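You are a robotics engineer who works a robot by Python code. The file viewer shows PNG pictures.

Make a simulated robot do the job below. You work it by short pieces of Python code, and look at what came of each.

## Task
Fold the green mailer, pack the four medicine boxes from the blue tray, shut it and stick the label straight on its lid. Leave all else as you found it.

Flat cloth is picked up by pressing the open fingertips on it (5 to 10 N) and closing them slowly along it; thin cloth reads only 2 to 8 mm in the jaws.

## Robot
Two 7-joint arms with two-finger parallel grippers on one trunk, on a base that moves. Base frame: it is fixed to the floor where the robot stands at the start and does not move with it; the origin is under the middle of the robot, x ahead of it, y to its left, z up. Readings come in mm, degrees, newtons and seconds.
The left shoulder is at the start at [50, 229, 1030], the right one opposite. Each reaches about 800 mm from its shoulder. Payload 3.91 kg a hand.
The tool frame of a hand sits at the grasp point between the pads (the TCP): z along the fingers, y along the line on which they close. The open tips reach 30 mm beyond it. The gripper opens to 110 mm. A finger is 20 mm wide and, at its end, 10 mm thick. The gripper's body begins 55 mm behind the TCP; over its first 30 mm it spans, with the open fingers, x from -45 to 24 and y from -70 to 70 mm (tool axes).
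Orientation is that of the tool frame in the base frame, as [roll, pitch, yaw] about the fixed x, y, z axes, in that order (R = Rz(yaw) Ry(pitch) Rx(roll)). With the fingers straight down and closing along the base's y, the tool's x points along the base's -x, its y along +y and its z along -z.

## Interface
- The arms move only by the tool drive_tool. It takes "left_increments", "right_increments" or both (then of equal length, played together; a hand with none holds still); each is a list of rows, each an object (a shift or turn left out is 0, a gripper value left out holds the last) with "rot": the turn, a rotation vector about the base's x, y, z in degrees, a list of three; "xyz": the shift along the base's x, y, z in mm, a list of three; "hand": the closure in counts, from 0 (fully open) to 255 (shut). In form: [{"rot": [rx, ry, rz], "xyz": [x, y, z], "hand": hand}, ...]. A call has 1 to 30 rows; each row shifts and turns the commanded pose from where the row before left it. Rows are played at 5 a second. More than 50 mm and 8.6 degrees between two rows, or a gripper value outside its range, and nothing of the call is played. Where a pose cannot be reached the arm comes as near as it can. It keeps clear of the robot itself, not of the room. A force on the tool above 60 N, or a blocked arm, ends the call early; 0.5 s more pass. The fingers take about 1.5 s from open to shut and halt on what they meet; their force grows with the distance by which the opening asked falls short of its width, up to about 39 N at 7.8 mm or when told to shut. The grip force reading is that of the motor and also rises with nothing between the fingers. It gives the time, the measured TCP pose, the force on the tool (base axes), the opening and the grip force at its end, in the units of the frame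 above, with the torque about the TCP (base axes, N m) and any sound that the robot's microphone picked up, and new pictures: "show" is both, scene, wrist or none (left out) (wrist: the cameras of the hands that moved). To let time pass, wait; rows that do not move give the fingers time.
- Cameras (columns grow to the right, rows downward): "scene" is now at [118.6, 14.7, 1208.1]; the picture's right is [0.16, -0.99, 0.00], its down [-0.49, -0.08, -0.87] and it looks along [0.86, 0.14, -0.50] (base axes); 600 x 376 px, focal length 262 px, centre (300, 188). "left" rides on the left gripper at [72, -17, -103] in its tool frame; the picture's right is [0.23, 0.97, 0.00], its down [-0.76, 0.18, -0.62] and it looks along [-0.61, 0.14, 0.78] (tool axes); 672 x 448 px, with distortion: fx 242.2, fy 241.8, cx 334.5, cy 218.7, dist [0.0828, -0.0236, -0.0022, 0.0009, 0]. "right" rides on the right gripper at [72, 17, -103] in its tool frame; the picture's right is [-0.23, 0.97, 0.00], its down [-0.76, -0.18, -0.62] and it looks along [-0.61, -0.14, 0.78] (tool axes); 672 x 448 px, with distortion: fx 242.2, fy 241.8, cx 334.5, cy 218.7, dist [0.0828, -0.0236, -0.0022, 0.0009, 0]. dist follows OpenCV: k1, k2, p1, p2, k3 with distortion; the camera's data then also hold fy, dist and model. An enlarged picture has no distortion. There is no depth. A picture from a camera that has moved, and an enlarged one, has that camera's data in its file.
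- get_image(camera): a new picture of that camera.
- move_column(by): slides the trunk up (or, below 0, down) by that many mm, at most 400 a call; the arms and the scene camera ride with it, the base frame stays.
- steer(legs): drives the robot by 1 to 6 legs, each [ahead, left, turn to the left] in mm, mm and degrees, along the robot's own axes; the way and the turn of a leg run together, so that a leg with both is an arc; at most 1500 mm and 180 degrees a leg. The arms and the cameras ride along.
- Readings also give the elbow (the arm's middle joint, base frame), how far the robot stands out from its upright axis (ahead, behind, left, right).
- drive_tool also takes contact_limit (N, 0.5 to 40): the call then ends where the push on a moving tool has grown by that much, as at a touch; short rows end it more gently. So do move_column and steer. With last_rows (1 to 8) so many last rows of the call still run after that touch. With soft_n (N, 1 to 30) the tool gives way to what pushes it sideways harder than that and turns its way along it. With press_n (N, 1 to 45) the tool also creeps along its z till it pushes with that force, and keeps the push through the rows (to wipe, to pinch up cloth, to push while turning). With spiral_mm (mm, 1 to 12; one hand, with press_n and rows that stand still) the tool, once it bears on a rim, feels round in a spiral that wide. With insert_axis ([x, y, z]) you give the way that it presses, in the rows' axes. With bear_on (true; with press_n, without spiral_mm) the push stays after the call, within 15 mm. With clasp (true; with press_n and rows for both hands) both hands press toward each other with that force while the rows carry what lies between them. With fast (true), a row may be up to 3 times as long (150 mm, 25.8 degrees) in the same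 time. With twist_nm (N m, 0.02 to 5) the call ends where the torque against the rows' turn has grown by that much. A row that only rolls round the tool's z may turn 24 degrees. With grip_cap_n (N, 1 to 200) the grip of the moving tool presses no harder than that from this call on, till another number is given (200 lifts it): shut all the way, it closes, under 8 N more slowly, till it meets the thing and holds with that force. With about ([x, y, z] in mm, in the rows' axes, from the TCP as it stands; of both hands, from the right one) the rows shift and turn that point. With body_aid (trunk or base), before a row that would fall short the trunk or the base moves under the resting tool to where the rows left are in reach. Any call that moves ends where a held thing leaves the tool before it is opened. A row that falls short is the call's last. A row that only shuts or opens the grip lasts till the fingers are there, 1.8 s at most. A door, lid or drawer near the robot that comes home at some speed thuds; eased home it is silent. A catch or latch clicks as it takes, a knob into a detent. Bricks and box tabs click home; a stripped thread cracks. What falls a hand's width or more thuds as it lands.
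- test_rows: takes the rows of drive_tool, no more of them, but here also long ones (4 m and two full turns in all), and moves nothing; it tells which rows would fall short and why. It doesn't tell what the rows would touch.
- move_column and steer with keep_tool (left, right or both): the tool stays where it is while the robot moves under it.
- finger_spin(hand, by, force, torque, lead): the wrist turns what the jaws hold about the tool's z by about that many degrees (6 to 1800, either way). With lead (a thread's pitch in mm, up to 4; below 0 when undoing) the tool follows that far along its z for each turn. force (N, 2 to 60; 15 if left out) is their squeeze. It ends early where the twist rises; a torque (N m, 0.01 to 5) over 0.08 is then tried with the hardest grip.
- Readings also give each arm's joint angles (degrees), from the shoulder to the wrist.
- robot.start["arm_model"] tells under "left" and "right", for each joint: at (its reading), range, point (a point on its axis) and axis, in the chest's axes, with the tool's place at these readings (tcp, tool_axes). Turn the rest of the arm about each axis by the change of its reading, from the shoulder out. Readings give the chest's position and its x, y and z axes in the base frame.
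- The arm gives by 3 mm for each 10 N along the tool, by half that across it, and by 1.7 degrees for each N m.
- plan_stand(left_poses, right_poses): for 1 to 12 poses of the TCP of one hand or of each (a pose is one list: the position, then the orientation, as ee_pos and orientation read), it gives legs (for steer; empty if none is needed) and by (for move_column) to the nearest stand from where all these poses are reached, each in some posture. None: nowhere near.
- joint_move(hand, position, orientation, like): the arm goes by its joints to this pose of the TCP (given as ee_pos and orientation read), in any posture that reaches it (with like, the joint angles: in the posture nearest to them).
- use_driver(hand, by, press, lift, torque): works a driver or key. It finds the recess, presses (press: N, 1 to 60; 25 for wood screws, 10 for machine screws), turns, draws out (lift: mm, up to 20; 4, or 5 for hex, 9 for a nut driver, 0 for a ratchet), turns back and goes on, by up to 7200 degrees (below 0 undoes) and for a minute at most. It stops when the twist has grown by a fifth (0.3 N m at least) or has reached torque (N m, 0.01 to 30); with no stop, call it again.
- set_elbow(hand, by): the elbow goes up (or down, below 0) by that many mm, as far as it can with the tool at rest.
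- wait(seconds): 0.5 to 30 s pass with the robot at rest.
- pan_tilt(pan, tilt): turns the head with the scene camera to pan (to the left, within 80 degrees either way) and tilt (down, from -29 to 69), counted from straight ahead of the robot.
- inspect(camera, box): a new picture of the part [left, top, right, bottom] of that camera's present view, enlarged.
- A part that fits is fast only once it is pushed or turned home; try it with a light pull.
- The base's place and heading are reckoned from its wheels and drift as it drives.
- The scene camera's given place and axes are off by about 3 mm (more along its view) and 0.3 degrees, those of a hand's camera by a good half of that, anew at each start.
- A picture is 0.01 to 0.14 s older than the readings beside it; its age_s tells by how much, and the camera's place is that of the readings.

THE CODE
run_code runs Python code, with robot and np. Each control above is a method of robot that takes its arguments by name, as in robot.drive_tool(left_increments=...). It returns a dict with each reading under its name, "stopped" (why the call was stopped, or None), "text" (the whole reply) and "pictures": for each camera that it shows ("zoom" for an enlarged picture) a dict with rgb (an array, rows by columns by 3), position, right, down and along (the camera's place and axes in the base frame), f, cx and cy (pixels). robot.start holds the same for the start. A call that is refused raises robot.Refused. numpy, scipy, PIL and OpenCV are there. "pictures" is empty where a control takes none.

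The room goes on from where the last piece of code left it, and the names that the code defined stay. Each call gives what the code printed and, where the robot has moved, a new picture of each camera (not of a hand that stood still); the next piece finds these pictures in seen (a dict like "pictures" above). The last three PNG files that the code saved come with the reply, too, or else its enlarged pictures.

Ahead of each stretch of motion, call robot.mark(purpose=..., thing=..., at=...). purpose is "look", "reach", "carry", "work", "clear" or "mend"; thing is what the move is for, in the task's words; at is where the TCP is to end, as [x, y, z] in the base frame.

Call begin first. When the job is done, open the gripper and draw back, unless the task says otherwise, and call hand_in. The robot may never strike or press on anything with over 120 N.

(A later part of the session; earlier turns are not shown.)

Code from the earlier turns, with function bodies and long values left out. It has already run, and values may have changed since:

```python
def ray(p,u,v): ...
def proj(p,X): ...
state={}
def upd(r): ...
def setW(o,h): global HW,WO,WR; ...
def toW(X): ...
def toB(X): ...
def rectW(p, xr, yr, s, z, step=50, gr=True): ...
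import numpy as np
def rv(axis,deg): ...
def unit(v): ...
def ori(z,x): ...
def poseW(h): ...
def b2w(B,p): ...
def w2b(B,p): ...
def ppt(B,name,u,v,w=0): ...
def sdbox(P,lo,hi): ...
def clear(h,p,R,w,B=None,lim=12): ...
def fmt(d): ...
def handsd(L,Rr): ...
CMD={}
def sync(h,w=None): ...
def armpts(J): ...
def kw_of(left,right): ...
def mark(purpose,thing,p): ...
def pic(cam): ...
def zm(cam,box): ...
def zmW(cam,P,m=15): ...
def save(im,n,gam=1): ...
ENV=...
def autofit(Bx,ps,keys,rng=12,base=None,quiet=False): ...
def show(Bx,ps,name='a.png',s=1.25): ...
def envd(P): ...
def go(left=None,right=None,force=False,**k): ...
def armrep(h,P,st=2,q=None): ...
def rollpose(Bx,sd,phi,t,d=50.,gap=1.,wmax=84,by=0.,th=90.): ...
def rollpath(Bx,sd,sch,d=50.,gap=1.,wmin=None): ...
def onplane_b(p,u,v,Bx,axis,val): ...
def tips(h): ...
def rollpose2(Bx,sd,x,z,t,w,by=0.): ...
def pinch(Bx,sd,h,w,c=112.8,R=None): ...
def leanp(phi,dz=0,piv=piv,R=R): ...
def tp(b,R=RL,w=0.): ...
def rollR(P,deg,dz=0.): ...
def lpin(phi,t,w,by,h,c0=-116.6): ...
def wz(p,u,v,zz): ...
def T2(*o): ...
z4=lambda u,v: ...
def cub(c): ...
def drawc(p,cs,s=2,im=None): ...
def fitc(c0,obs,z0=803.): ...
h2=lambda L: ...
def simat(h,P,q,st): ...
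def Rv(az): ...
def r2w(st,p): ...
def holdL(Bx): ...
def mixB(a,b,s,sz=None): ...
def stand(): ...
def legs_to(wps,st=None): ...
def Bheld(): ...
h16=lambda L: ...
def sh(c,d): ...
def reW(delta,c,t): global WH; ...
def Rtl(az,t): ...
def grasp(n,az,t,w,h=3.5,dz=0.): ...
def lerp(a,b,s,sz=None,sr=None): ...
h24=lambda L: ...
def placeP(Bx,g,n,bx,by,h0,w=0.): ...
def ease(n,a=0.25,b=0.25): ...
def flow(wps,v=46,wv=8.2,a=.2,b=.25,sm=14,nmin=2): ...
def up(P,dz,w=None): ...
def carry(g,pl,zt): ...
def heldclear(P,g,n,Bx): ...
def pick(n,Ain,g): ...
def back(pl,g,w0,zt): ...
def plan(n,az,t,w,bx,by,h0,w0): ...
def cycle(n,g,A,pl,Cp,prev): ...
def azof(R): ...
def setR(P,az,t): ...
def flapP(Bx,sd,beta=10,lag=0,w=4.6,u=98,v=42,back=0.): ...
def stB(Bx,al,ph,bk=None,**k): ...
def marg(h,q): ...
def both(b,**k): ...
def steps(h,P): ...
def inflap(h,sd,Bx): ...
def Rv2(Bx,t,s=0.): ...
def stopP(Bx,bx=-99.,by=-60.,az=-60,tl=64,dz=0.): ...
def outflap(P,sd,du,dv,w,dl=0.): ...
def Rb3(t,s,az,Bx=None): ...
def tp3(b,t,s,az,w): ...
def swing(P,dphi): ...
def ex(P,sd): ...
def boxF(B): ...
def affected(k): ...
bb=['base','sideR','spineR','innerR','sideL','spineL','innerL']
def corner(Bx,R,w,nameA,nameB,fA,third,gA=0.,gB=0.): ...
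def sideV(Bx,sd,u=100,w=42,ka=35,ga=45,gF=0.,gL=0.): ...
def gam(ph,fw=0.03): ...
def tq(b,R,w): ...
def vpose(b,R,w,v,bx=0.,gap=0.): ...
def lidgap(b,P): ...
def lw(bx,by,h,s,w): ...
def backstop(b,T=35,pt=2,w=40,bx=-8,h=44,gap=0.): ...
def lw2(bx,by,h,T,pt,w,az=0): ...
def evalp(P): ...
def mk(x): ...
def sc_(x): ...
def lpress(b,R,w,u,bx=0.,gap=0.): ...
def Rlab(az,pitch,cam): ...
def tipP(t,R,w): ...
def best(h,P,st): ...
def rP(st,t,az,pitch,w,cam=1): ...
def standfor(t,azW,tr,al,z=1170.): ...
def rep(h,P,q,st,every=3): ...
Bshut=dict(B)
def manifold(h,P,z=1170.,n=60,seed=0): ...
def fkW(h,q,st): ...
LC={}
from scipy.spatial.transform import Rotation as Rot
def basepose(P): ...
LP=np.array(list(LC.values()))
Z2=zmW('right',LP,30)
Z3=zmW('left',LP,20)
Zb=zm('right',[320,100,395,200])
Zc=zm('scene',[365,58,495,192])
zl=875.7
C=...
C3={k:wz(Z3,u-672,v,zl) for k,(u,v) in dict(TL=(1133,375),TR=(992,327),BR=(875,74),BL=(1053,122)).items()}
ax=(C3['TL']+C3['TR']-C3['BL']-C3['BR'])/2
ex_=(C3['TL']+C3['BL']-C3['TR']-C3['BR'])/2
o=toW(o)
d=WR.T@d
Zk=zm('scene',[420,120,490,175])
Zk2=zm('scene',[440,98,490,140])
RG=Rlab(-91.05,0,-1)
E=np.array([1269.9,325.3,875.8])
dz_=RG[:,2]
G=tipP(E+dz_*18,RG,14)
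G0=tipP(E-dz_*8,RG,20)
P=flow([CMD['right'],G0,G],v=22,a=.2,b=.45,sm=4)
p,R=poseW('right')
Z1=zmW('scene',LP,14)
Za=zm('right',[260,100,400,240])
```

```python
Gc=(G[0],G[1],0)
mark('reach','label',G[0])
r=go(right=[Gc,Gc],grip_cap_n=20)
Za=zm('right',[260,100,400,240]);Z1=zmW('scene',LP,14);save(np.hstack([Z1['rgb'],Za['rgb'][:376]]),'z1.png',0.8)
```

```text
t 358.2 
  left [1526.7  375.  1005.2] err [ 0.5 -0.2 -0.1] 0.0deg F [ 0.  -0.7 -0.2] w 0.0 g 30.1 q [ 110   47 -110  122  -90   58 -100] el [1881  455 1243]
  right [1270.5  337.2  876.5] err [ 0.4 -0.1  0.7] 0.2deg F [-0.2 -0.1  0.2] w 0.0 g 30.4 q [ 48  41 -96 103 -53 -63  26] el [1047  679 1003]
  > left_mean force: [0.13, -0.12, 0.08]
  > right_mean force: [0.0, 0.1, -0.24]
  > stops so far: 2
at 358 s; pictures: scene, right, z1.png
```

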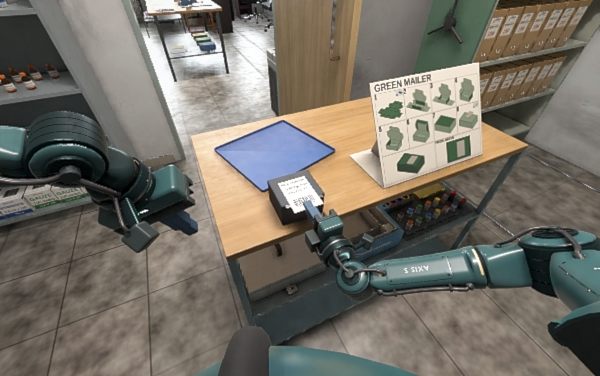

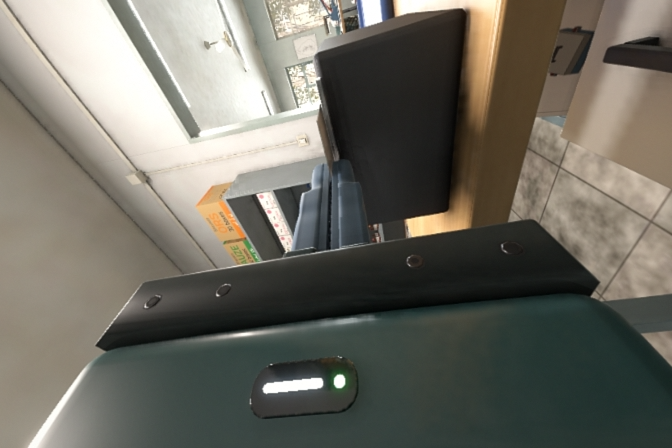

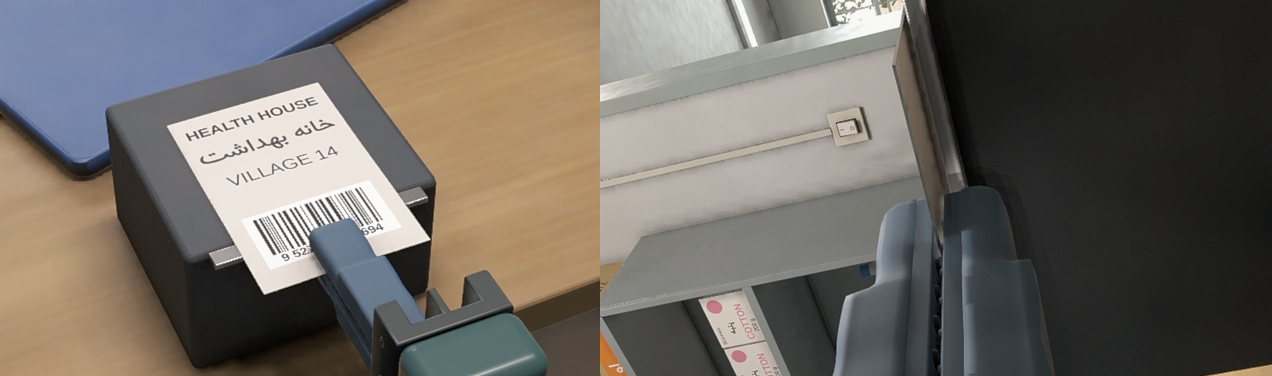

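```python
def peel(th,dz=0.,bk=0.):
    tail=E+dz_*114.3;R=Rlab(-91.05,th,-1);return tipP(tail-R[:,2]*96.3+[0,0,dz]-dz_*bk,R,0)
P=[peel(1,.5),peel(3,1.5),peel(5,3,1),peel(7,5,2),peel(9,8,3),peel(10.5,11,5),peel(11.5,15,7)]
mark('work','label: peel it off the dispenser',P[-1][0])
r=go(right=P,contact_limit=8)
Z1=zmW('scene',LP+[0,0,10],22);Z3=zmW('left',LP+[0,0,10],30);save(np.hstack([Z1['rgb'],Z3['rgb'][:376]]),'z1.png',0.8)
```

```text
t 360.6 
  left [1526.7  375.  1005.2] err [ 0.5 -0.2 -0.1] 0.0deg F [-1.  -0.5 -0.6] w 0.0 g 29.9 q [ 110   47 -110  122  -90   58 -100] el [1881  455 1243]
  right [1270.   343.3  916.7] err [-0.2  1.6  0.7] 0.2deg F [-0.1  0.8  0.2] w 0.0 g 30.2 q [ 55  46 -93 116 -30 -62  10] el [1027  677 1038]
  > stops so far: 2
at 361 s; pictures: scene, right, z1.png
```

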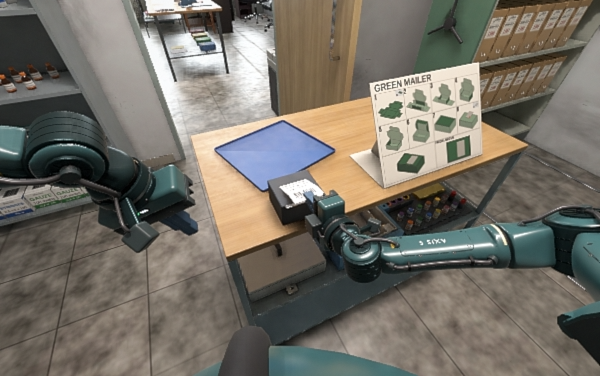

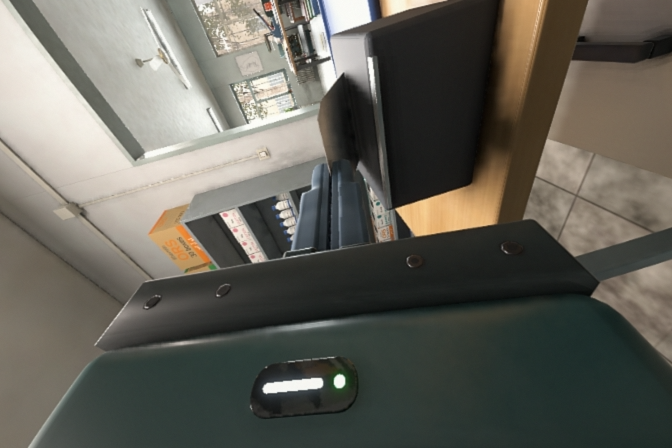

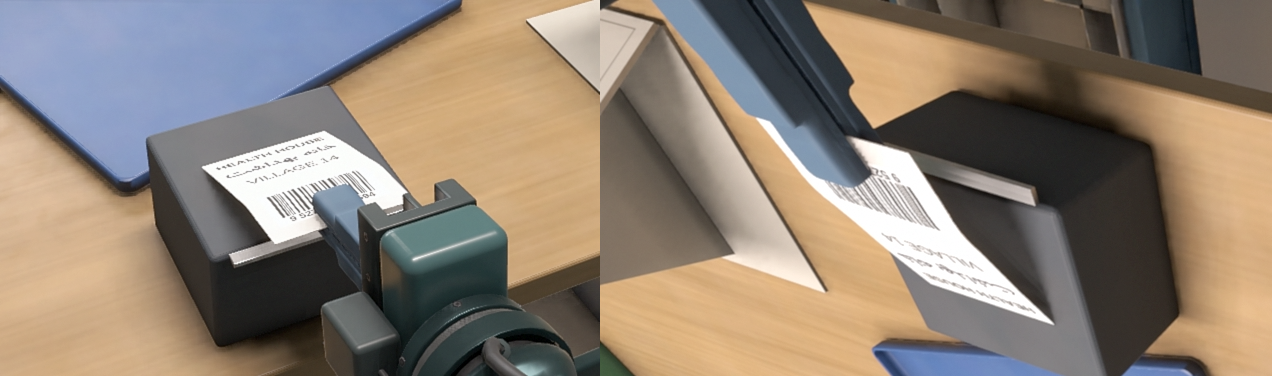

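```python
print(T2((Z1,203,167),(Z3,453,323)),wz(Z1,203,167,zl),wz(Z1,325,131,zl),C['TL'],C['TR'])
Za=zm('right',[290,50,410,190]);save(Za['rgb'],'z2.png',0.6)
```

```text
(array([1309. ,  228.8,  880.4]), array([1.6, 1.6])) [1307.1  221.4  875.7] [1231.4  222.2  875.7] [1305.5  209.9  875.7] [1229.8  211.7  875.7]
at 361 s; pictures: z2.png
```

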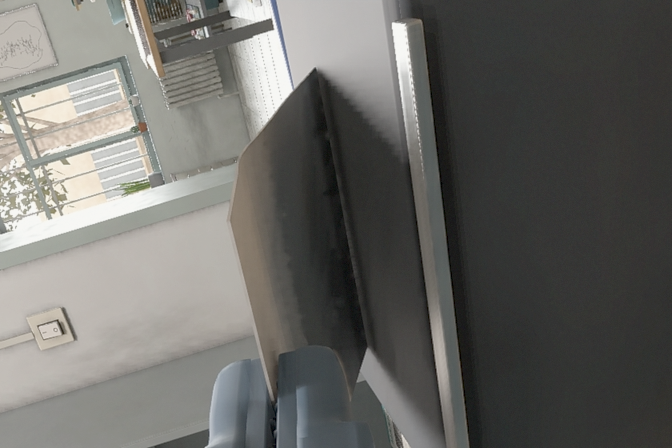

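```python
st0=stand();A0=CMD['right']
CP=rP(st0,(495,-100,975),27,6,0,-1)
P=flow([A0,(A0[0]+[1,6,35],lerp(A0,CP,.15)[1],0),CP],v=30,wv=5,a=.25,b=.35,sm=6);print(len(P))
armrep('right',P,2);print([round(handsd(CMD['left'],p)) for p in P])
mark('carry','label',toW(toB(np.array([390,-112,900.]))))
r=go(right=P)
p,R=poseW('right');LPn=np.array([p+R@[x,y,z] for x in(-40,40) for y in (0,40) for z in (10,130)])
Z1=zmW('scene',LPn,12);Z3=zmW('left',LPn,12);Za=zm('right',[290,60,440,210]);save(np.hstack([Z1['rgb'],Z3['rgb'][:376],Za['rgb'][:376]]),'z1.png',0.8)
```

```text
5
0 [ 56  47 -93 118 -28 -61   8] [1021.  679. 1044.]  
2 [ 58  53 -93 125 -31 -54   9] [1003.  699. 1063.]  
4 [ 58  57 -93 128 -35 -48  11] [ 995.  713. 1070.]  
[181, 174, 170, 167, 167]
t 362.0 
  left [1526.7  375.  1005.1] err [ 0.5 -0.2 -0.2] 0.0deg F [ 0.  -0.3  0.7] w 0.0 g 29.9 q [ 110   47 -110  122  -90   58 -100] el [1881  455 1243]
  right [1289.9  379.8  978.8] err [-0.8  0.2  0.7] 0.1deg F [0.1 0.1 0. ] w 0.0 g 30.4 q [ 59  57 -94 128 -35 -48  11] el [ 993  714 1070]
  > stops so far: 2
at 362 s; pictures: scene, right, z1.png
```

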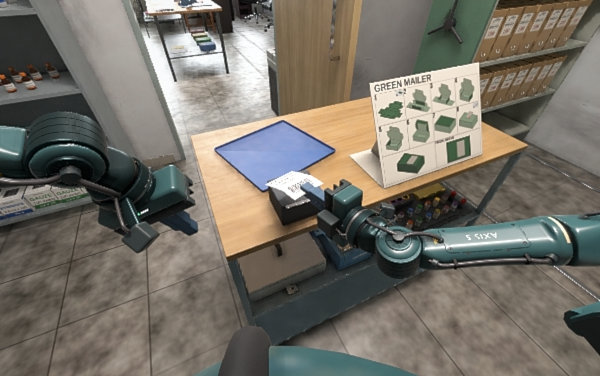

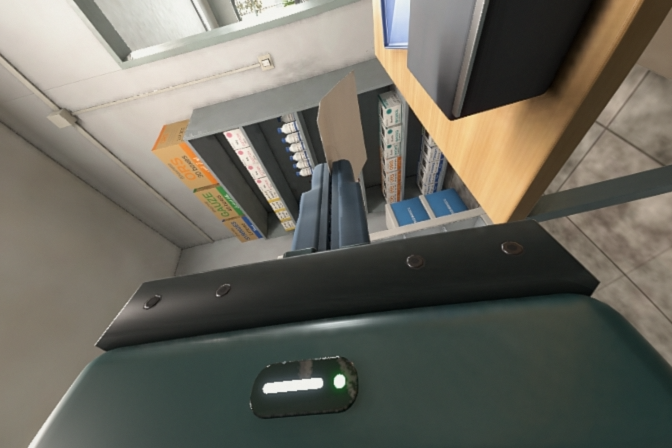

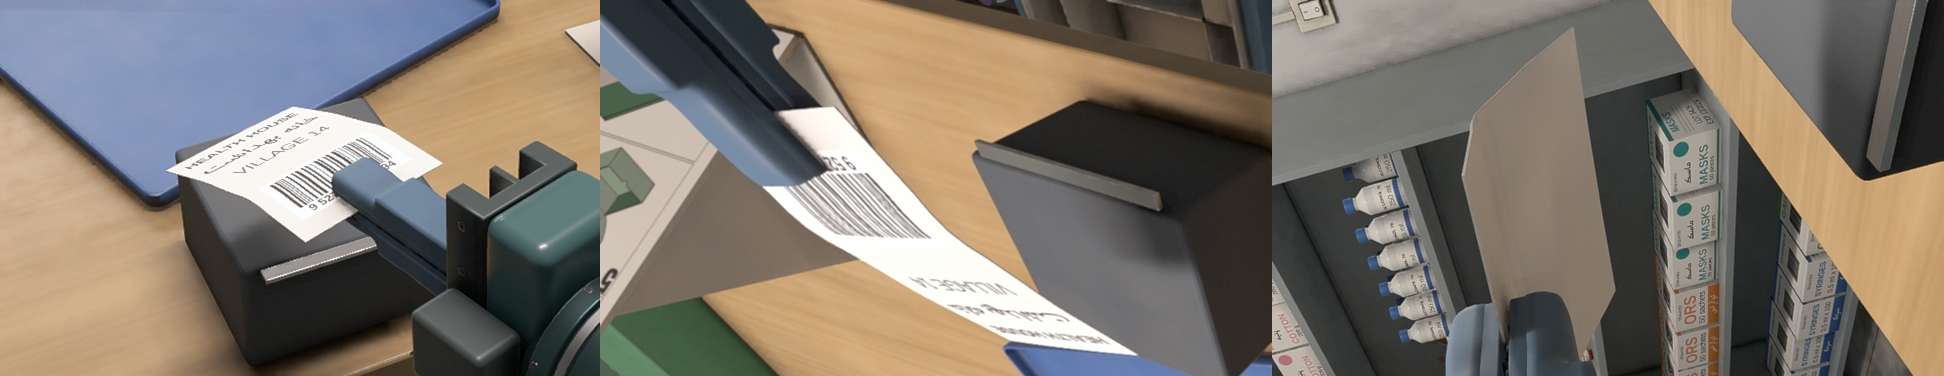

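```python
def tl(X): p,R=poseW('right');return (R.T@(X-p)).round(1)
for k,o in dict(TR=((Z1,295,106),(Za,302,28)),TL=((Z1,167,170),(Za,343,293)),BR=((Z1,443,163),(Za,191,179)),BL=((Z1,306,242),(Z3,235,107)),TL2=((Z1,167,170),(Z3,537,355))).items():
    e=T2(*o);print(k,tl(e[0]),e[1])
p,R=poseW('right')
for x in (-8,8): print('upper tip',np.round(proj(Z1,toB(p+R@[x,-9,30])),1))
print(R)
```

```text
TR [ 37.4  23.5 124.1] [0.9 0.9]
TL [-39.2  23.1 123.2] [0.9 0.9]
BR [37.4 -0.4 14.4] [0.5 0.5]
BL [-40.1  -2.4  10.2] [1.3 1.3]
TL2 [-40.4  20.7 119.3] [1.3 1.3]
upper tip [[337.  176.6]]
upper tip [[366.2 160.7]]
[[-1.  -0.   0.2]
 [-0.2  0.1 -1. ]
 [-0.  -1.  -0.1]]
at 362 s; pictures: none, as the robot has not moved
```

```python
LT_={'BL':np.array([-39,0,12.3]),'BR':np.array([37.4,0,12.3]),'TR':np.array([37.4,23.3,123.6]),'TL':np.array([-39.2,23.1,123.6])}
def drivecheck(wps):
    st=stand();legs=legs_to(wps);qr=state['right_joint angles'];ql=state['left_joint angles']
    for l in legs:
        m={}
        for s in np.linspace(0,1,9):
            th=np.radians(l[2]*s)+1e-9;d=np.array([[np.sin(th),-(1-np.cos(th))],[1-np.cos(th),np.sin(th)]])/th@np.array(l[:2])*s
            p=rv([0,0,1],st[2])[:2,:2]@d+st[:2];s_=(p[0],p[1],st[2]+l[2]*s,st[3])
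            for h,q in (('right',qr),('left',ql)):
                pp,R,J=fkW(h,q,s_)
                for k,v in envd(armpts(J)).items(): m[h[0]+':'+k]=min(m.get(h[0]+':'+k,1e9),v-55)
                pts=np.array([pp+R@v for v in LT_.values()]) if h=='right' else np.array([pp,pp+R@[0,0,30]])
                for k,v in envd(pts).items(): m[h[0]+'T:'+k]=min(m.get(h[0]+'T:'+k,1e9),v)
            m['axis-table']=min(m.get('axis-table',1e9),sdbox(np.array([[p[0],p[1],790.]]),*ENV['table'])[0]);m['Ymax']=max(m.get('Ymax',0),p[1])
        st=s_;print(l,{k:round(v) for k,v in m.items() if (v<130 or k in('axis-table','Ymax')) and 'pelvis' not in k})
    return legs
legs=drivecheck([(1240,790,-50),(950,765,10),(330,710,12),(0,640,-26),(0,200,-26)])
```

```text
[-44.0, -274.2, 52.9] {'r:disp': 119, 'r:label': 102, 'r:card': 104, 'rT:disp': 66, 'rT:label': 64, 'axis-table': 463, 'Ymax': 832}
[-276.4, -128.5, 60.0] {'r:disp': 119, 'r:label': 102, 'r:card': 81, 'axis-table': 438, 'Ymax': 817}
[-619.1, 64.3, 2.0] {'r:card': 72, 'axis-table': 384, 'Ymax': 765}
[-324.9, -111.7, -38.0] {'r:card': 30, 'rT:card': 88, 'axis-table': 362, 'Ymax': 710}
[192.9, -395.5, 0.0] {'r:cab': -17, 'r:chandle': -16, 'rT:card': 88, 'axis-table': 362, 'Ymax': 640}
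at 362 s; pictures: none, as the robot has not moved
```

```python
ps=pic('scene')
im=rectW(ps,(-1100,900),(-700,1100),0.5,0,200);save(im,'fl.png')
Z=zm('scene',[440,60,600,300]);save(Z['rgb'],'z1.png',0.8)
```

```text
at 362 s; pictures: fl.png, z1.png
```

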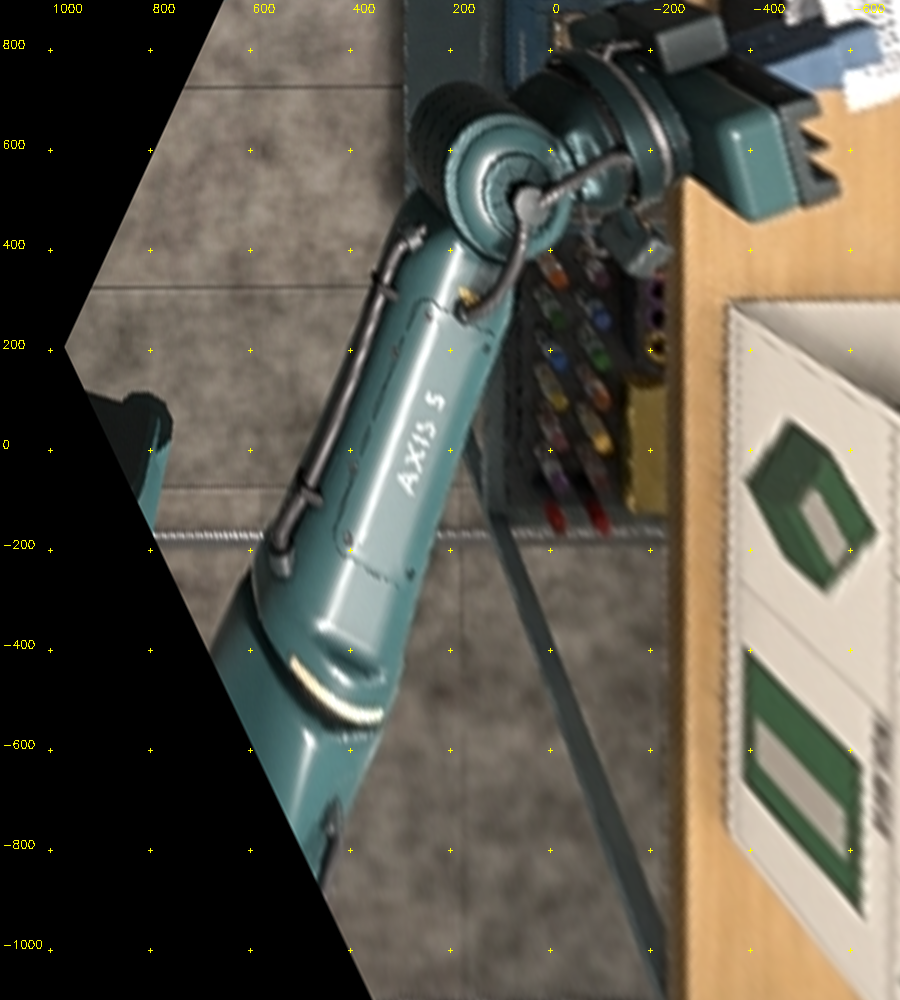

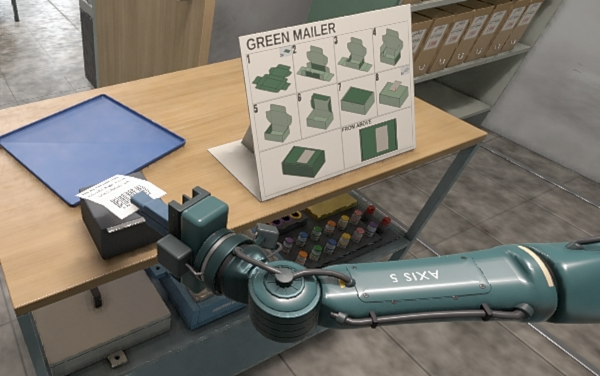

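```python
B=dict(Bshut);Rb,tb=boxF(B)
def asif(P,st):
    s0=stand();Q=rv([0,0,1],s0[2]-st[2]);return (Q@(P[0]-[st[0],st[1],0])+[s0[0],s0[1],0],Q@P[1],P[2])
def Rhold(b,pitch,by,h,bx=19.,w=0.):
    return tipP(b2w(b,np.array([bx,by,h])),Rlab(b['yaw']+90,pitch,-1),w)
def Lrub(b,bx,by,h,T=0,pt=0,w=0.):
    Rb=boxF(b)[0];T_,p_=np.radians([T,pt]);R=Rb@ori(unit(np.array([np.sin(T_),np.sin(p_),-np.cos(T_)])),np.array([0,-1.,0]))
    return tipP(b2w(b,np.array([bx,by,h])),R,w)
q0=np.array(state['right_joint angles'],float);ql=np.array(state['left_joint angles'],float)
for st in [(0,30,-5,1170),(0,70,-10,1170),(-20,30,-8,1170),(0,100,-12,1170)]:
    inv=lambda P:(rv([0,0,1],st[2]-stand()[2])@(P[0]-[*stand()[:2],0])+[st[0],st[1],0],rv([0,0,1],st[2]-stand()[2])@P[1],P[2])
    PR=flow([inv(CMD['right']),Rhold(B,8,-36,125),Rhold(B,20,-36,87),Rhold(B,20,-75,90),Rhold(B,20,-100,85),Rhold(B,20,-86,48)],sm=3)
    PL=flow([inv(CMD['left']),Lrub(B,19,45,110,0,-5),Lrub(B,19,45,74,0,-5),Lrub(B,47,55,74,0,0),Lrub(B,47,-50,74,0,5)],sm=3)
    print(st)
    print('  R',robot.test_rows(**kw_of(None,[asif(p,st) for p in PR]))['text'][:200]);rep('right',PR,q0,st,3)
    print('  L',robot.test_rows(**kw_of([asif(p,st) for p in PL],None))['text'][:200]);rep('left',PL,ql,st,4)
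```

```text
(0, 30, -5, 1170)
  R every row is in reach
   0 [ 56  55 -94 129 -36 -55  10] elbow(robot) [ 210. -472. 1061.]  
   3 [ 47  45 -96 131 -30 -80   3] elbow(robot) [ 217. -436. 1009.]  
   6 [  39   46 -101  131  -40  -82    7] elbow(robot) [ 192. -439.  991.]  
  L left hand would fall short: row 10, 11 (row 10: the arm would meet the other arm; short by 24.0 mm and 1.0 degrees; the last pose is in reach with the trunk moved by -50.0 mm; with body_aid the robot 
   0 [ 109   43 -110  119  -89   59  -99] elbow(robot) [ 279.  427. 1242.]  
   4 [  99    4 -108   72  -74   73 -107] elbow(robot) [ 358.  229. 1212.]  
   8 [  94  -15 -112   60  -78   72  -99] elbow(robot) [ 345.  133. 1182.]  
   10 [  96  -14 -113   71  -81   70  -89] elbow(robot) [ 345.  136. 1195.]  
(0, 70, -10, 1170)
  R every row is in reach
   0 [ 56  55 -94 129 -36 -54  10] elbow(robot) [ 209. -473. 1061.] chandle=25 
   3 [ 50  49 -97 131 -27 -71   3] elbow(robot) [ 214. -451. 1028.]  
   6 [  42   51 -101  130  -39  -72    8] elbow(robot) [ 190. -457. 1011.] chandle=19 
  L left hand would fall short: row 10, 11 (row 10: the arm would meet the other arm; short by 9.0 mm and 0.0 degrees; the last pose is in reach with the trunk moved by -50.0 mm; with body_aid the robot l
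   0 [ 109   43 -110  119  -89   59  -99] elbow(robot) [ 278.  427. 1242.]  
   4 [  99    4 -108   70  -73   73 -106] elbow(robot) [ 358.  230. 1210.]  
   8 [  93  -16 -113   54  -76   72  -98] elbow(robot) [ 343.  126. 1179.]  
   10 [  96  -15 -113   65  -79   70  -88] elbow(robot) [ 343.  129. 1192.]  
(-20, 30, -8, 1170)
  R every row is in reach
   0 [ 57  54 -94 128 -35 -55   9] elbow(robot) [ 215. -468. 1059.] chandle=9 
   3 [ 50  42 -95 127 -25 -76   2] elbow(robot) [ 236. -420. 1011.] chandle=31 
   6 [  43   43 -100  127  -35  -78    6] elbow(robot) [ 210. -427.  992.] chandle=17 
  L left hand would fall short: row 11 (row 11: the arm would meet the other arm; short by 5.0 mm and 0.0 degrees; the last pose is in reach with the trunk moved by -50.0 mm; with body_aid the robot looks
   0 [ 109   43 -110  118  -89   59  -99] elbow(robot) [ 278.  427. 1242.]  
   4 [  98    5 -108   68  -73   74 -110] elbow(robot) [ 358.  236. 1208.]  
   8 [  94  -11 -113   59  -77   72 -101] elbow(robot) [ 350.  150. 1183.]  
   10 [  97  -11 -114   70  -80   69  -90] elbow(robot) [ 350.  154. 1196.]  
(0, 100, -12, 1170)
  R every row is in reach
   0 [ 55  56 -95 129 -37 -54  11] elbow(robot) [ 206. -474. 1060.] chandle=18 
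   3 [ 49  56 -98 134 -30 -67   5] elbow(robot) [ 192. -475. 1044.] chandle=10 
   5 [  44   55 -101  129  -39  -66   10] elbow(robot) [ 182. -472. 1028.] chandle=6 
  L left hand would fall short: row 8, 12 (row 8: joint 2 at its end (1 is at the shoulder); short by 13.0 mm and 1.0 degrees; the last pose is in reach with the trunk moved by -50.0 mm; with body_aid the
   0 [ 109   43 -110  119  -89   59  -99] elbow(robot) [ 277.  429. 1242.]  
   4 [ 100    7 -108   76  -75   70 -103] elbow(robot) [ 356.  250. 1217.]  
   7 [  82  -23  -90   15  -94   84 -123] elbow(robot) [ 325.   89. 1130.]  ERR
   8 [  81  -22  -91   31  -97   84 -111] elbow(robot) [ 326.   93. 1128.]  
   11 [ 85 -16 -98  58 -96  82 -89] elbow(robot) [ 341.  123. 1139.]
at 362 s; pictures: scene
```

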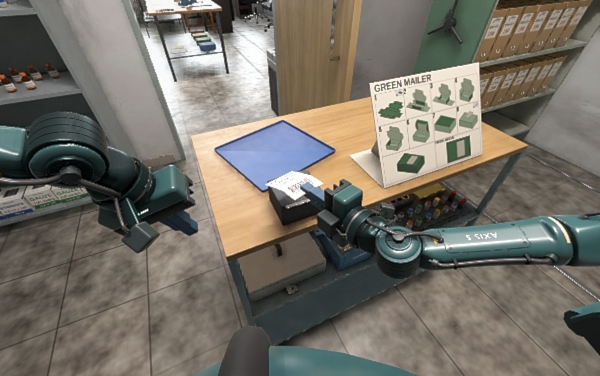

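```python
legs=drivecheck([(1240,790,-50),(950,765,10),(300,712,12),(-30,630,-14),(-35,250,-13),(0,15,-3.5)])
```

```text
[-44.0, -274.2, 52.9] {'r:disp': 119, 'r:label': 102, 'r:card': 104, 'rT:disp': 66, 'rT:label': 64, 'axis-table': 463, 'Ymax': 832}
[-276.4, -128.5, 60.0] {'r:disp': 119, 'r:label': 102, 'r:card': 81, 'axis-table': 438, 'Ymax': 817}
[-648.2, 72.0, 2.0] {'r:card': 74, 'axis-table': 390, 'Ymax': 765}
[-331.4, -88.5, -26.0] {'r:card': 43, 'axis-table': 378, 'Ymax': 712}
[83.8, -370.7, 1.0] {'r:cab': 75, 'r:chandle': 56, 'rT:card': 58, 'axis-table': 397, 'Ymax': 630}
[68.4, -227.8, 9.5] {'r:cab': 74, 'r:chandle': 35, 'rT:card': 90, 'axis-table': 362, 'Ymax': 250}
at 362 s; pictures: none, as the robot has not moved
```

```python
legs=drivecheck([(1240,790,-50),(950,765,10),(260,715,13),(-30,630,-14)])
mark('carry','label',np.array([395,-112,900.]))
r=robot.steer(legs=legs);upd(r);print(r['stopped'],[(k,r[k]) for k in r if 'stop' in k]);print(stand());sync('right',0);sync('left',0)
ps=r['pictures']['scene']
im=rectW(ps,(250,1100),(-350,420),1.1,800,100);save(im,'t.png')
```

```text
[-44.0, -274.2, 52.9] {'r:disp': 119, 'r:label': 102, 'r:card': 104, 'rT:disp': 66, 'rT:label': 64, 'axis-table': 463, 'Ymax': 832}
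[-276.4, -128.5, 60.0] {'r:disp': 119, 'r:label': 102, 'r:card': 81, 'axis-table': 438, 'Ymax': 817}
[-686.2, 88.6, 3.0] {'r:card': 81, 'axis-table': 397, 'Ymax': 765}
[-291.9, -88.3, -27.0] {'r:card': 50, 'axis-table': 393, 'Ymax': 715}
None [('stopped', None), ('stops so far', 2)]
(np.float64(-0.4223622124312664), np.float64(625.9417583015726), np.float64(-14.716351143008987), np.float64(1171.0000000000002))
at 373 s; pictures: scene, right, left, t.png
```

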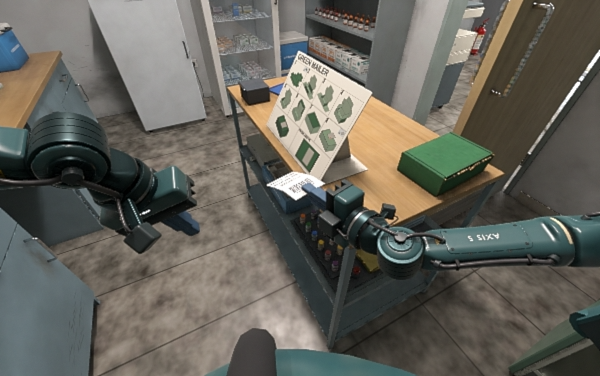

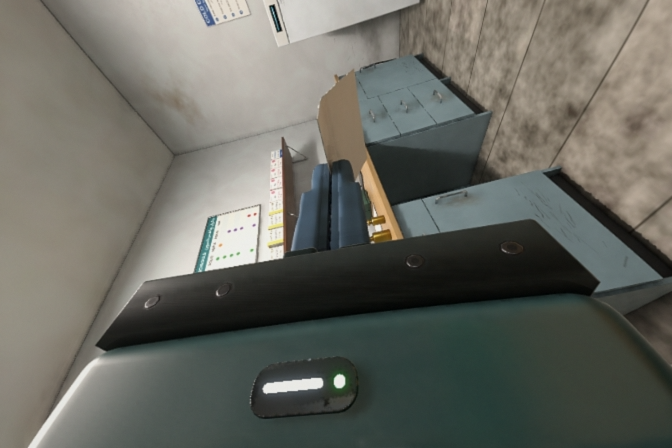

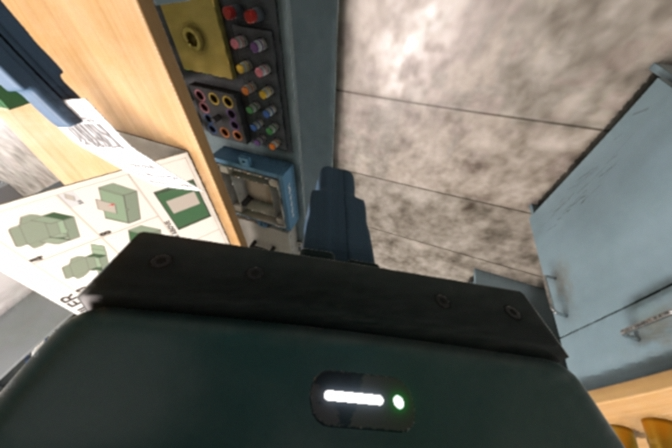

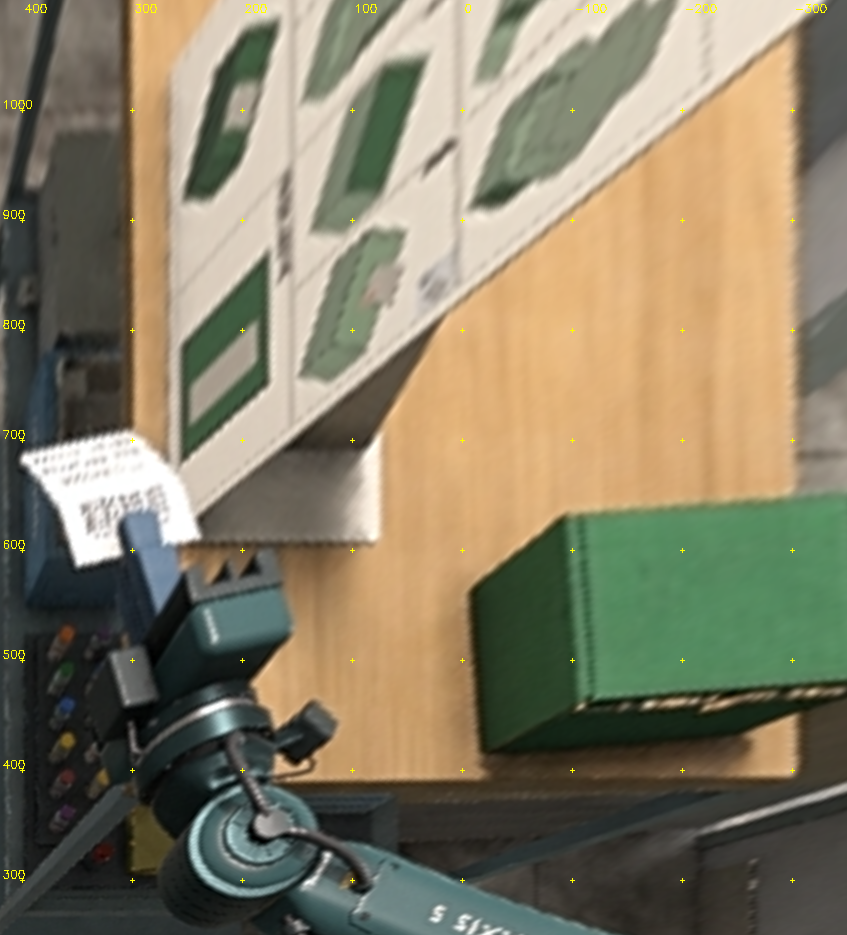

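```python
reW(0.2,(580,105),(27.5,-29));print(stand())
legs=drivecheck([(-35,255,-12.5),(0,18,-3.0)])
r=robot.steer(legs=legs);upd(r);print(r['stopped'],[(k,r[k]) for k in r if 'stop' in k]);print(stand());sync('right',0);sync('left',0)
ps=r['pictures']['scene']
im=rectW(ps,(250,1100),(-350,420),1.1,800,100);save(im,'t.png')
```

```text
W [ 410.1 -484.8] 42.55
(np.float64(-25.9990035644577), np.float64(657.0604529221886), np.float64(-14.91635114300899), np.float64(1171.0))
[86.5, -392.8, 2.42] {'r:cab': 81, 'r:chandle': 63, 'rT:card': 59, 'axis-table': 397, 'Ymax': 657}
[66.7, -230.4, 9.5] {'r:cab': 78, 'r:chandle': 42, 'rT:card': 82, 'axis-table': 362, 'Ymax': 255}
None [('stopped', None), ('stops so far', 2)]
(np.float64(-0.8978595941864956), np.float64(35.66503728784083), np.float64(-2.6373204049887176), np.float64(1171.1))
at 379 s; pictures: scene, right, left, t.png
```

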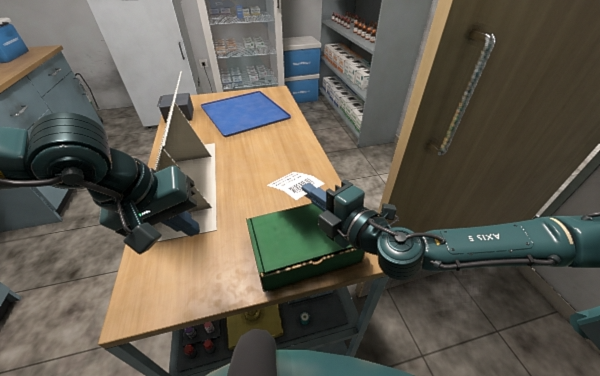

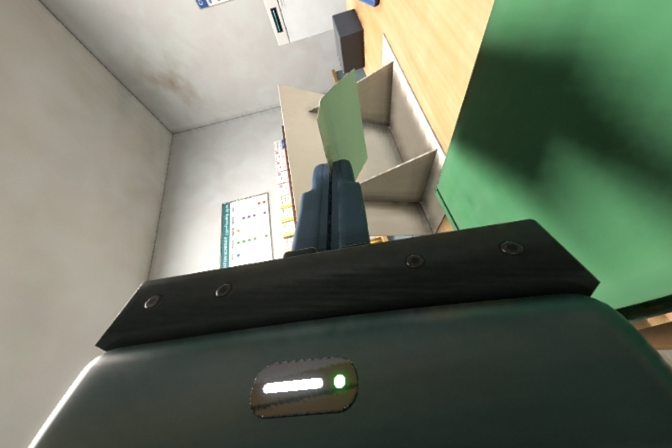

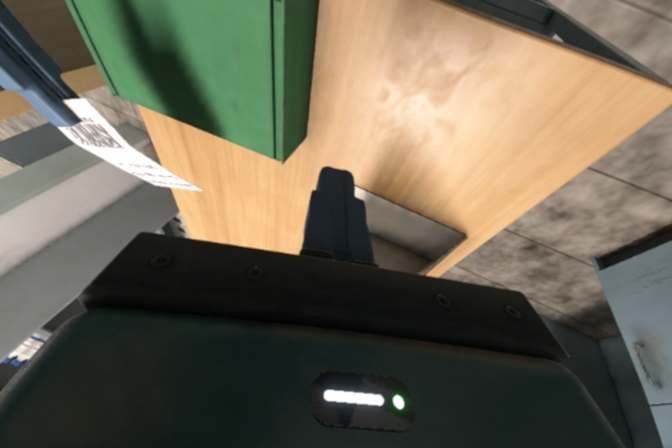

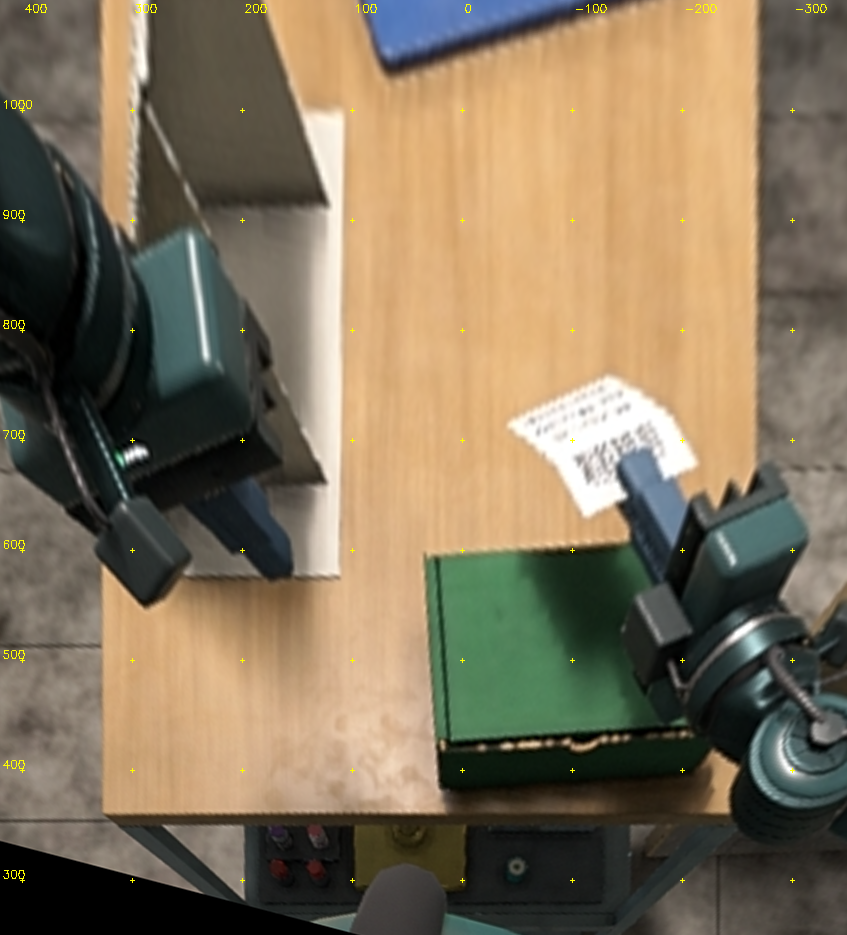

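```python
reW(0,(580,105),(-3,6.5));print(stand())
ps=pic('scene');pl=pic('left');pr=pic('right')
Z1=zm('scene',[235,165,385,300]);Z3=zm('left',[40,0,330,200])
Bt=autofit(Bshut,[ps,pl,pr,Z1,Z3],['x','y','yaw'],5,base=bb)
show(Bt,[Z1,Z3],'b.png',1.4)
Za=zm('right',[290,55,440,205]);Zs=zm('scene',[258,160,338,210]);save(np.hstack([Zs['rgb'],Za['rgb'][:376]]),'z1.png',0.8)
```

```text
W [ 403.5 -482. ] 42.55
(np.float64(2.102140405813502), np.float64(29.165037287840867), np.float64(-2.6373204049887238), np.float64(1171.1))
{'x': 468.8, 'y': -88.0, 'z': 802.5, 'yaw': 274.2, 'front': 84.5, 'back': 90.8, 'frontR': 90, 'frontL': 90, 'lid': 90.5, 'backR': 90, 'backL': 90, 'tuck': 85, 'sideR': 90, 'rollR': 180, 'sideL': 90, 'dustL': 92, 'rollL': 180, 'dustR': 92, 'tip': 0}
at 379 s; pictures: b.png, z1.png
```

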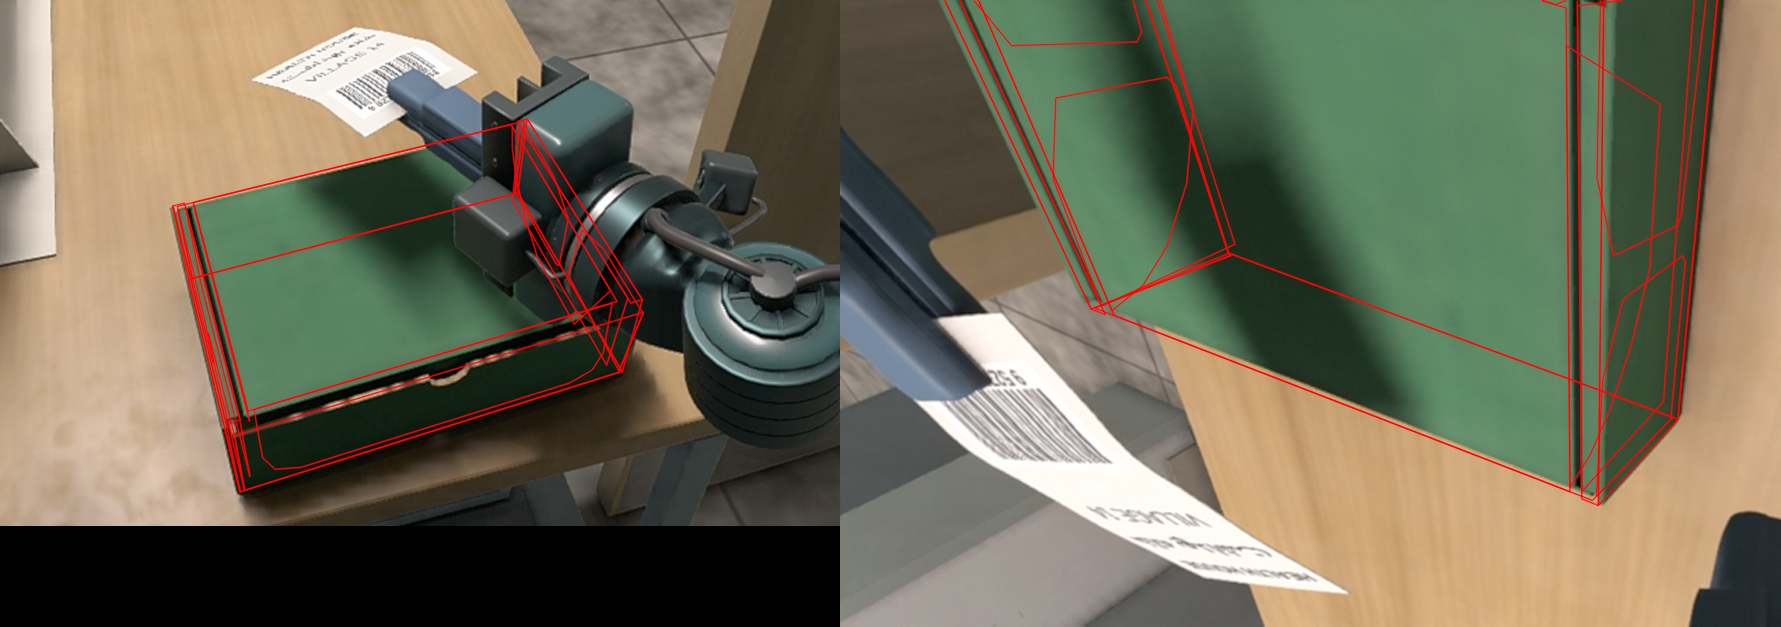

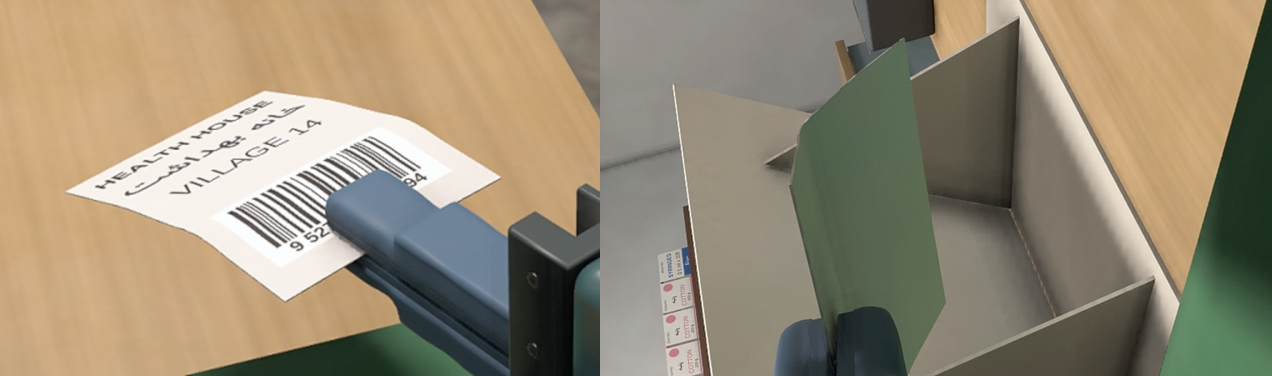

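```python
a=rectW(Z1,(370,560),(-230,40),3.4,876,20);b=rectW(zm('left',[40,0,330,200]),(370,560),(-230,40),3.4,876,20)
save(np.hstack([np.asarray(a),np.asarray(b)]),'t.png',0.8)
```

```text
at 379 s; pictures: t.png
```

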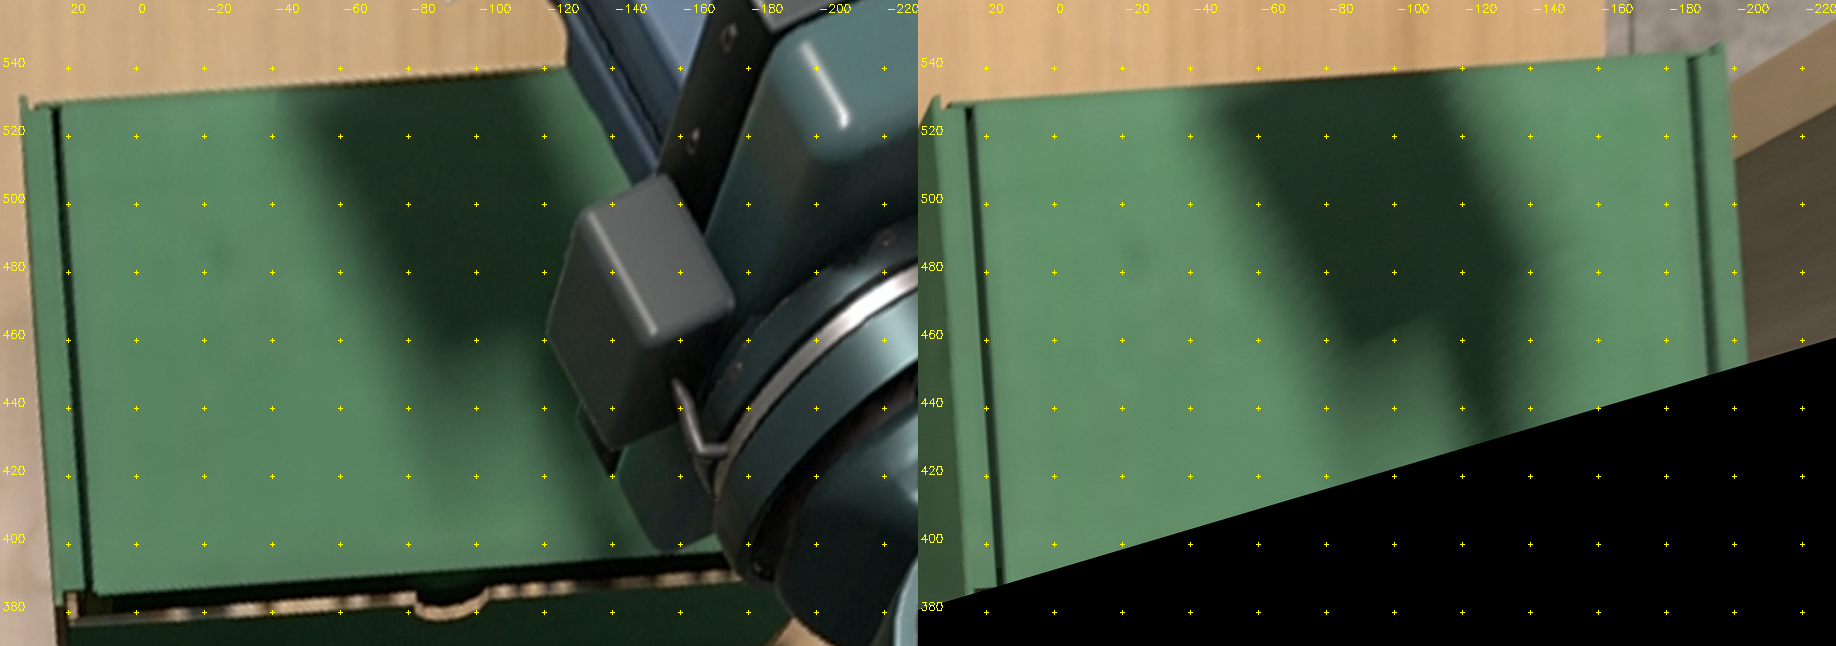

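```python
B=dict(Bshut,x=463.2,y=-85.9,yaw=274.0);Rb,tb=boxF(B)
print(w2b(B,ppt(B,'lid',0,0,-2.5)),w2b(B,ppt(B,'lid',0,143.5,-2.5)),w2b(B,np.array([464.6,-85.8,876])))
for k,o in dict(TR=((Zs,265,91),(Za,305,37)),TL=((Zs,65,191),(Za,345,302)),BR=((Zs,501,177),(Za,191,187))).items():
    e=T2(*o);print(k,tl(e[0]),e[1])
BYC=1.5;BYT=BYC+57.15;BXL=19.-0.9
def hov(th,gap):
    t=np.radians(th);return Rhold(B,th,BYT-(93.6*np.cos(t)-23.3*np.sin(t)),73.5+gap+93.6*np.sin(t)+23.3*np.cos(t),BXL)
H=hov(10,12);A0=CMD['right'];L0=CMD['left'];print(H[0],w2b(B,A0[0]+A0[1]@[0,0,30]))
PR=flow([A0,(H[0]+[8,3,26],lerp(A0,H,.85)[1],0),H],v=30,wv=6,a=.25,b=.4,sm=5)
LH=Lrub(B,-38,42,135,12,-6)
PL=[lerp(L0,LH,s) for s in ease(8,.3,.35)];PR+=[H]*(len(PL)-len(PR))
for l,r_ in zip(PL,PR):
    lp=np.array([w2b(B,r_[0]+r_[1]@v) for v in LT_.values()])
    print(round(handsd(l,r_)),fmt(clear('left',*l,B,30)),fmt(clear('right',*r_,B,30)),'tail',lp[2:].mean(0).round())
armrep('right',PR,3);armrep('left',PL,3)
Ht=Rhold(B,22,BYT-95,85,BXL);Lt=Lrub(B,19,40,74,3,-8);print(handsd(Lt,Ht),fmt(clear('right',*Ht,B,20)))
```

```text
[ 0.  73.7 73.5] [  0.  -69.8  70.2] [-0.   1.4 73.5]
TR [ 39.7  25.9 122.6] [0.3 0.3]
TL [-36.   25.6 122.5] [0.1 0.1]
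BR [40.3  1.3 12.9] [0.4 0.4]
[ 405.6 -108.1  932.4] [  9.8  28.  174.3]
155   tail [-19. 108. 138.]
132   tail [-10.  95. 130.]
109   tail [ -1.  82. 121.]
98   tail [  8.  68. 110.]
85   tail [15. 61. 94.]
81   tail [17. 59. 86.]
73   tail [17. 59. 86.]
70   tail [17. 59. 86.]
0 [ 58  56 -94 129 -34 -52   9] [ 191. -454. 1069.]  
3 [ 50  48 -96 135 -35 -79   4] [ 201. -426. 1027.]  
6 [ 47  46 -97 132 -39 -84   5] [ 198. -417. 1011.]  
7 [ 47  46 -97 132 -39 -84   5] [ 198. -417. 1011.]  
0 [ 109   45 -110  119  -89   58 -100] [ 295.  450. 1241.]  
3 [ 104   26 -108   99  -78   62 -105] [ 348.  363. 1232.]  
6 [  97    9 -105   73  -69   70 -115] [ 371.  270. 1206.]  
7 [  97    7 -105   69  -68   71 -116] [ 372.  257. 1202.]  
52.23745801301298 f+:lid=5 f+:tuck=14 f-:lid=15 f+:front=17
at 379 s; pictures: none, as the robot has not moved
```

```python
BXL=18.;H=hov(10,13)
PR=flow([A0,(H[0]+[8,3,26],lerp(A0,H,.85)[1],0),H],v=26,wv=5,a=.25,b=.4,sm=5)
PL=[lerp(L0,LH,s) for s in ease(8,.3,.35)];PR+=[H]*(len(PL)-len(PR))
mark('carry','label',Ht[0])
r=go(left=PL,right=PR)
Z1=zm('scene',[240,190,370,295]);Z3=zm('left',[130,0,430,200]);pl=pic('left')
save(np.hstack([Z1['rgb'],Z3['rgb'][:376]]),'z1.png',0.8)
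```

```text
t 381.5 
  left [505.6 -39.7 967.7] err [ 0.5 -1.   1. ] 0.2deg F [ 0.4 -0.1 -0.3] w 0.0 g 30.1 q [  97    6 -104   69  -68   71 -116] el [ 371  257 1200]
  right [ 403.8 -109.5  931.8] err [-1.8 -1.5 -1.6] 0.4deg F [ 0.4 -0.3 -0.2] w 0.0 g 29.8 q [ 46  46 -97 133 -39 -84   5] el [ 197 -418 1012]
  > stops so far: 2
at 381 s; pictures: scene, right, left, z1.png
```

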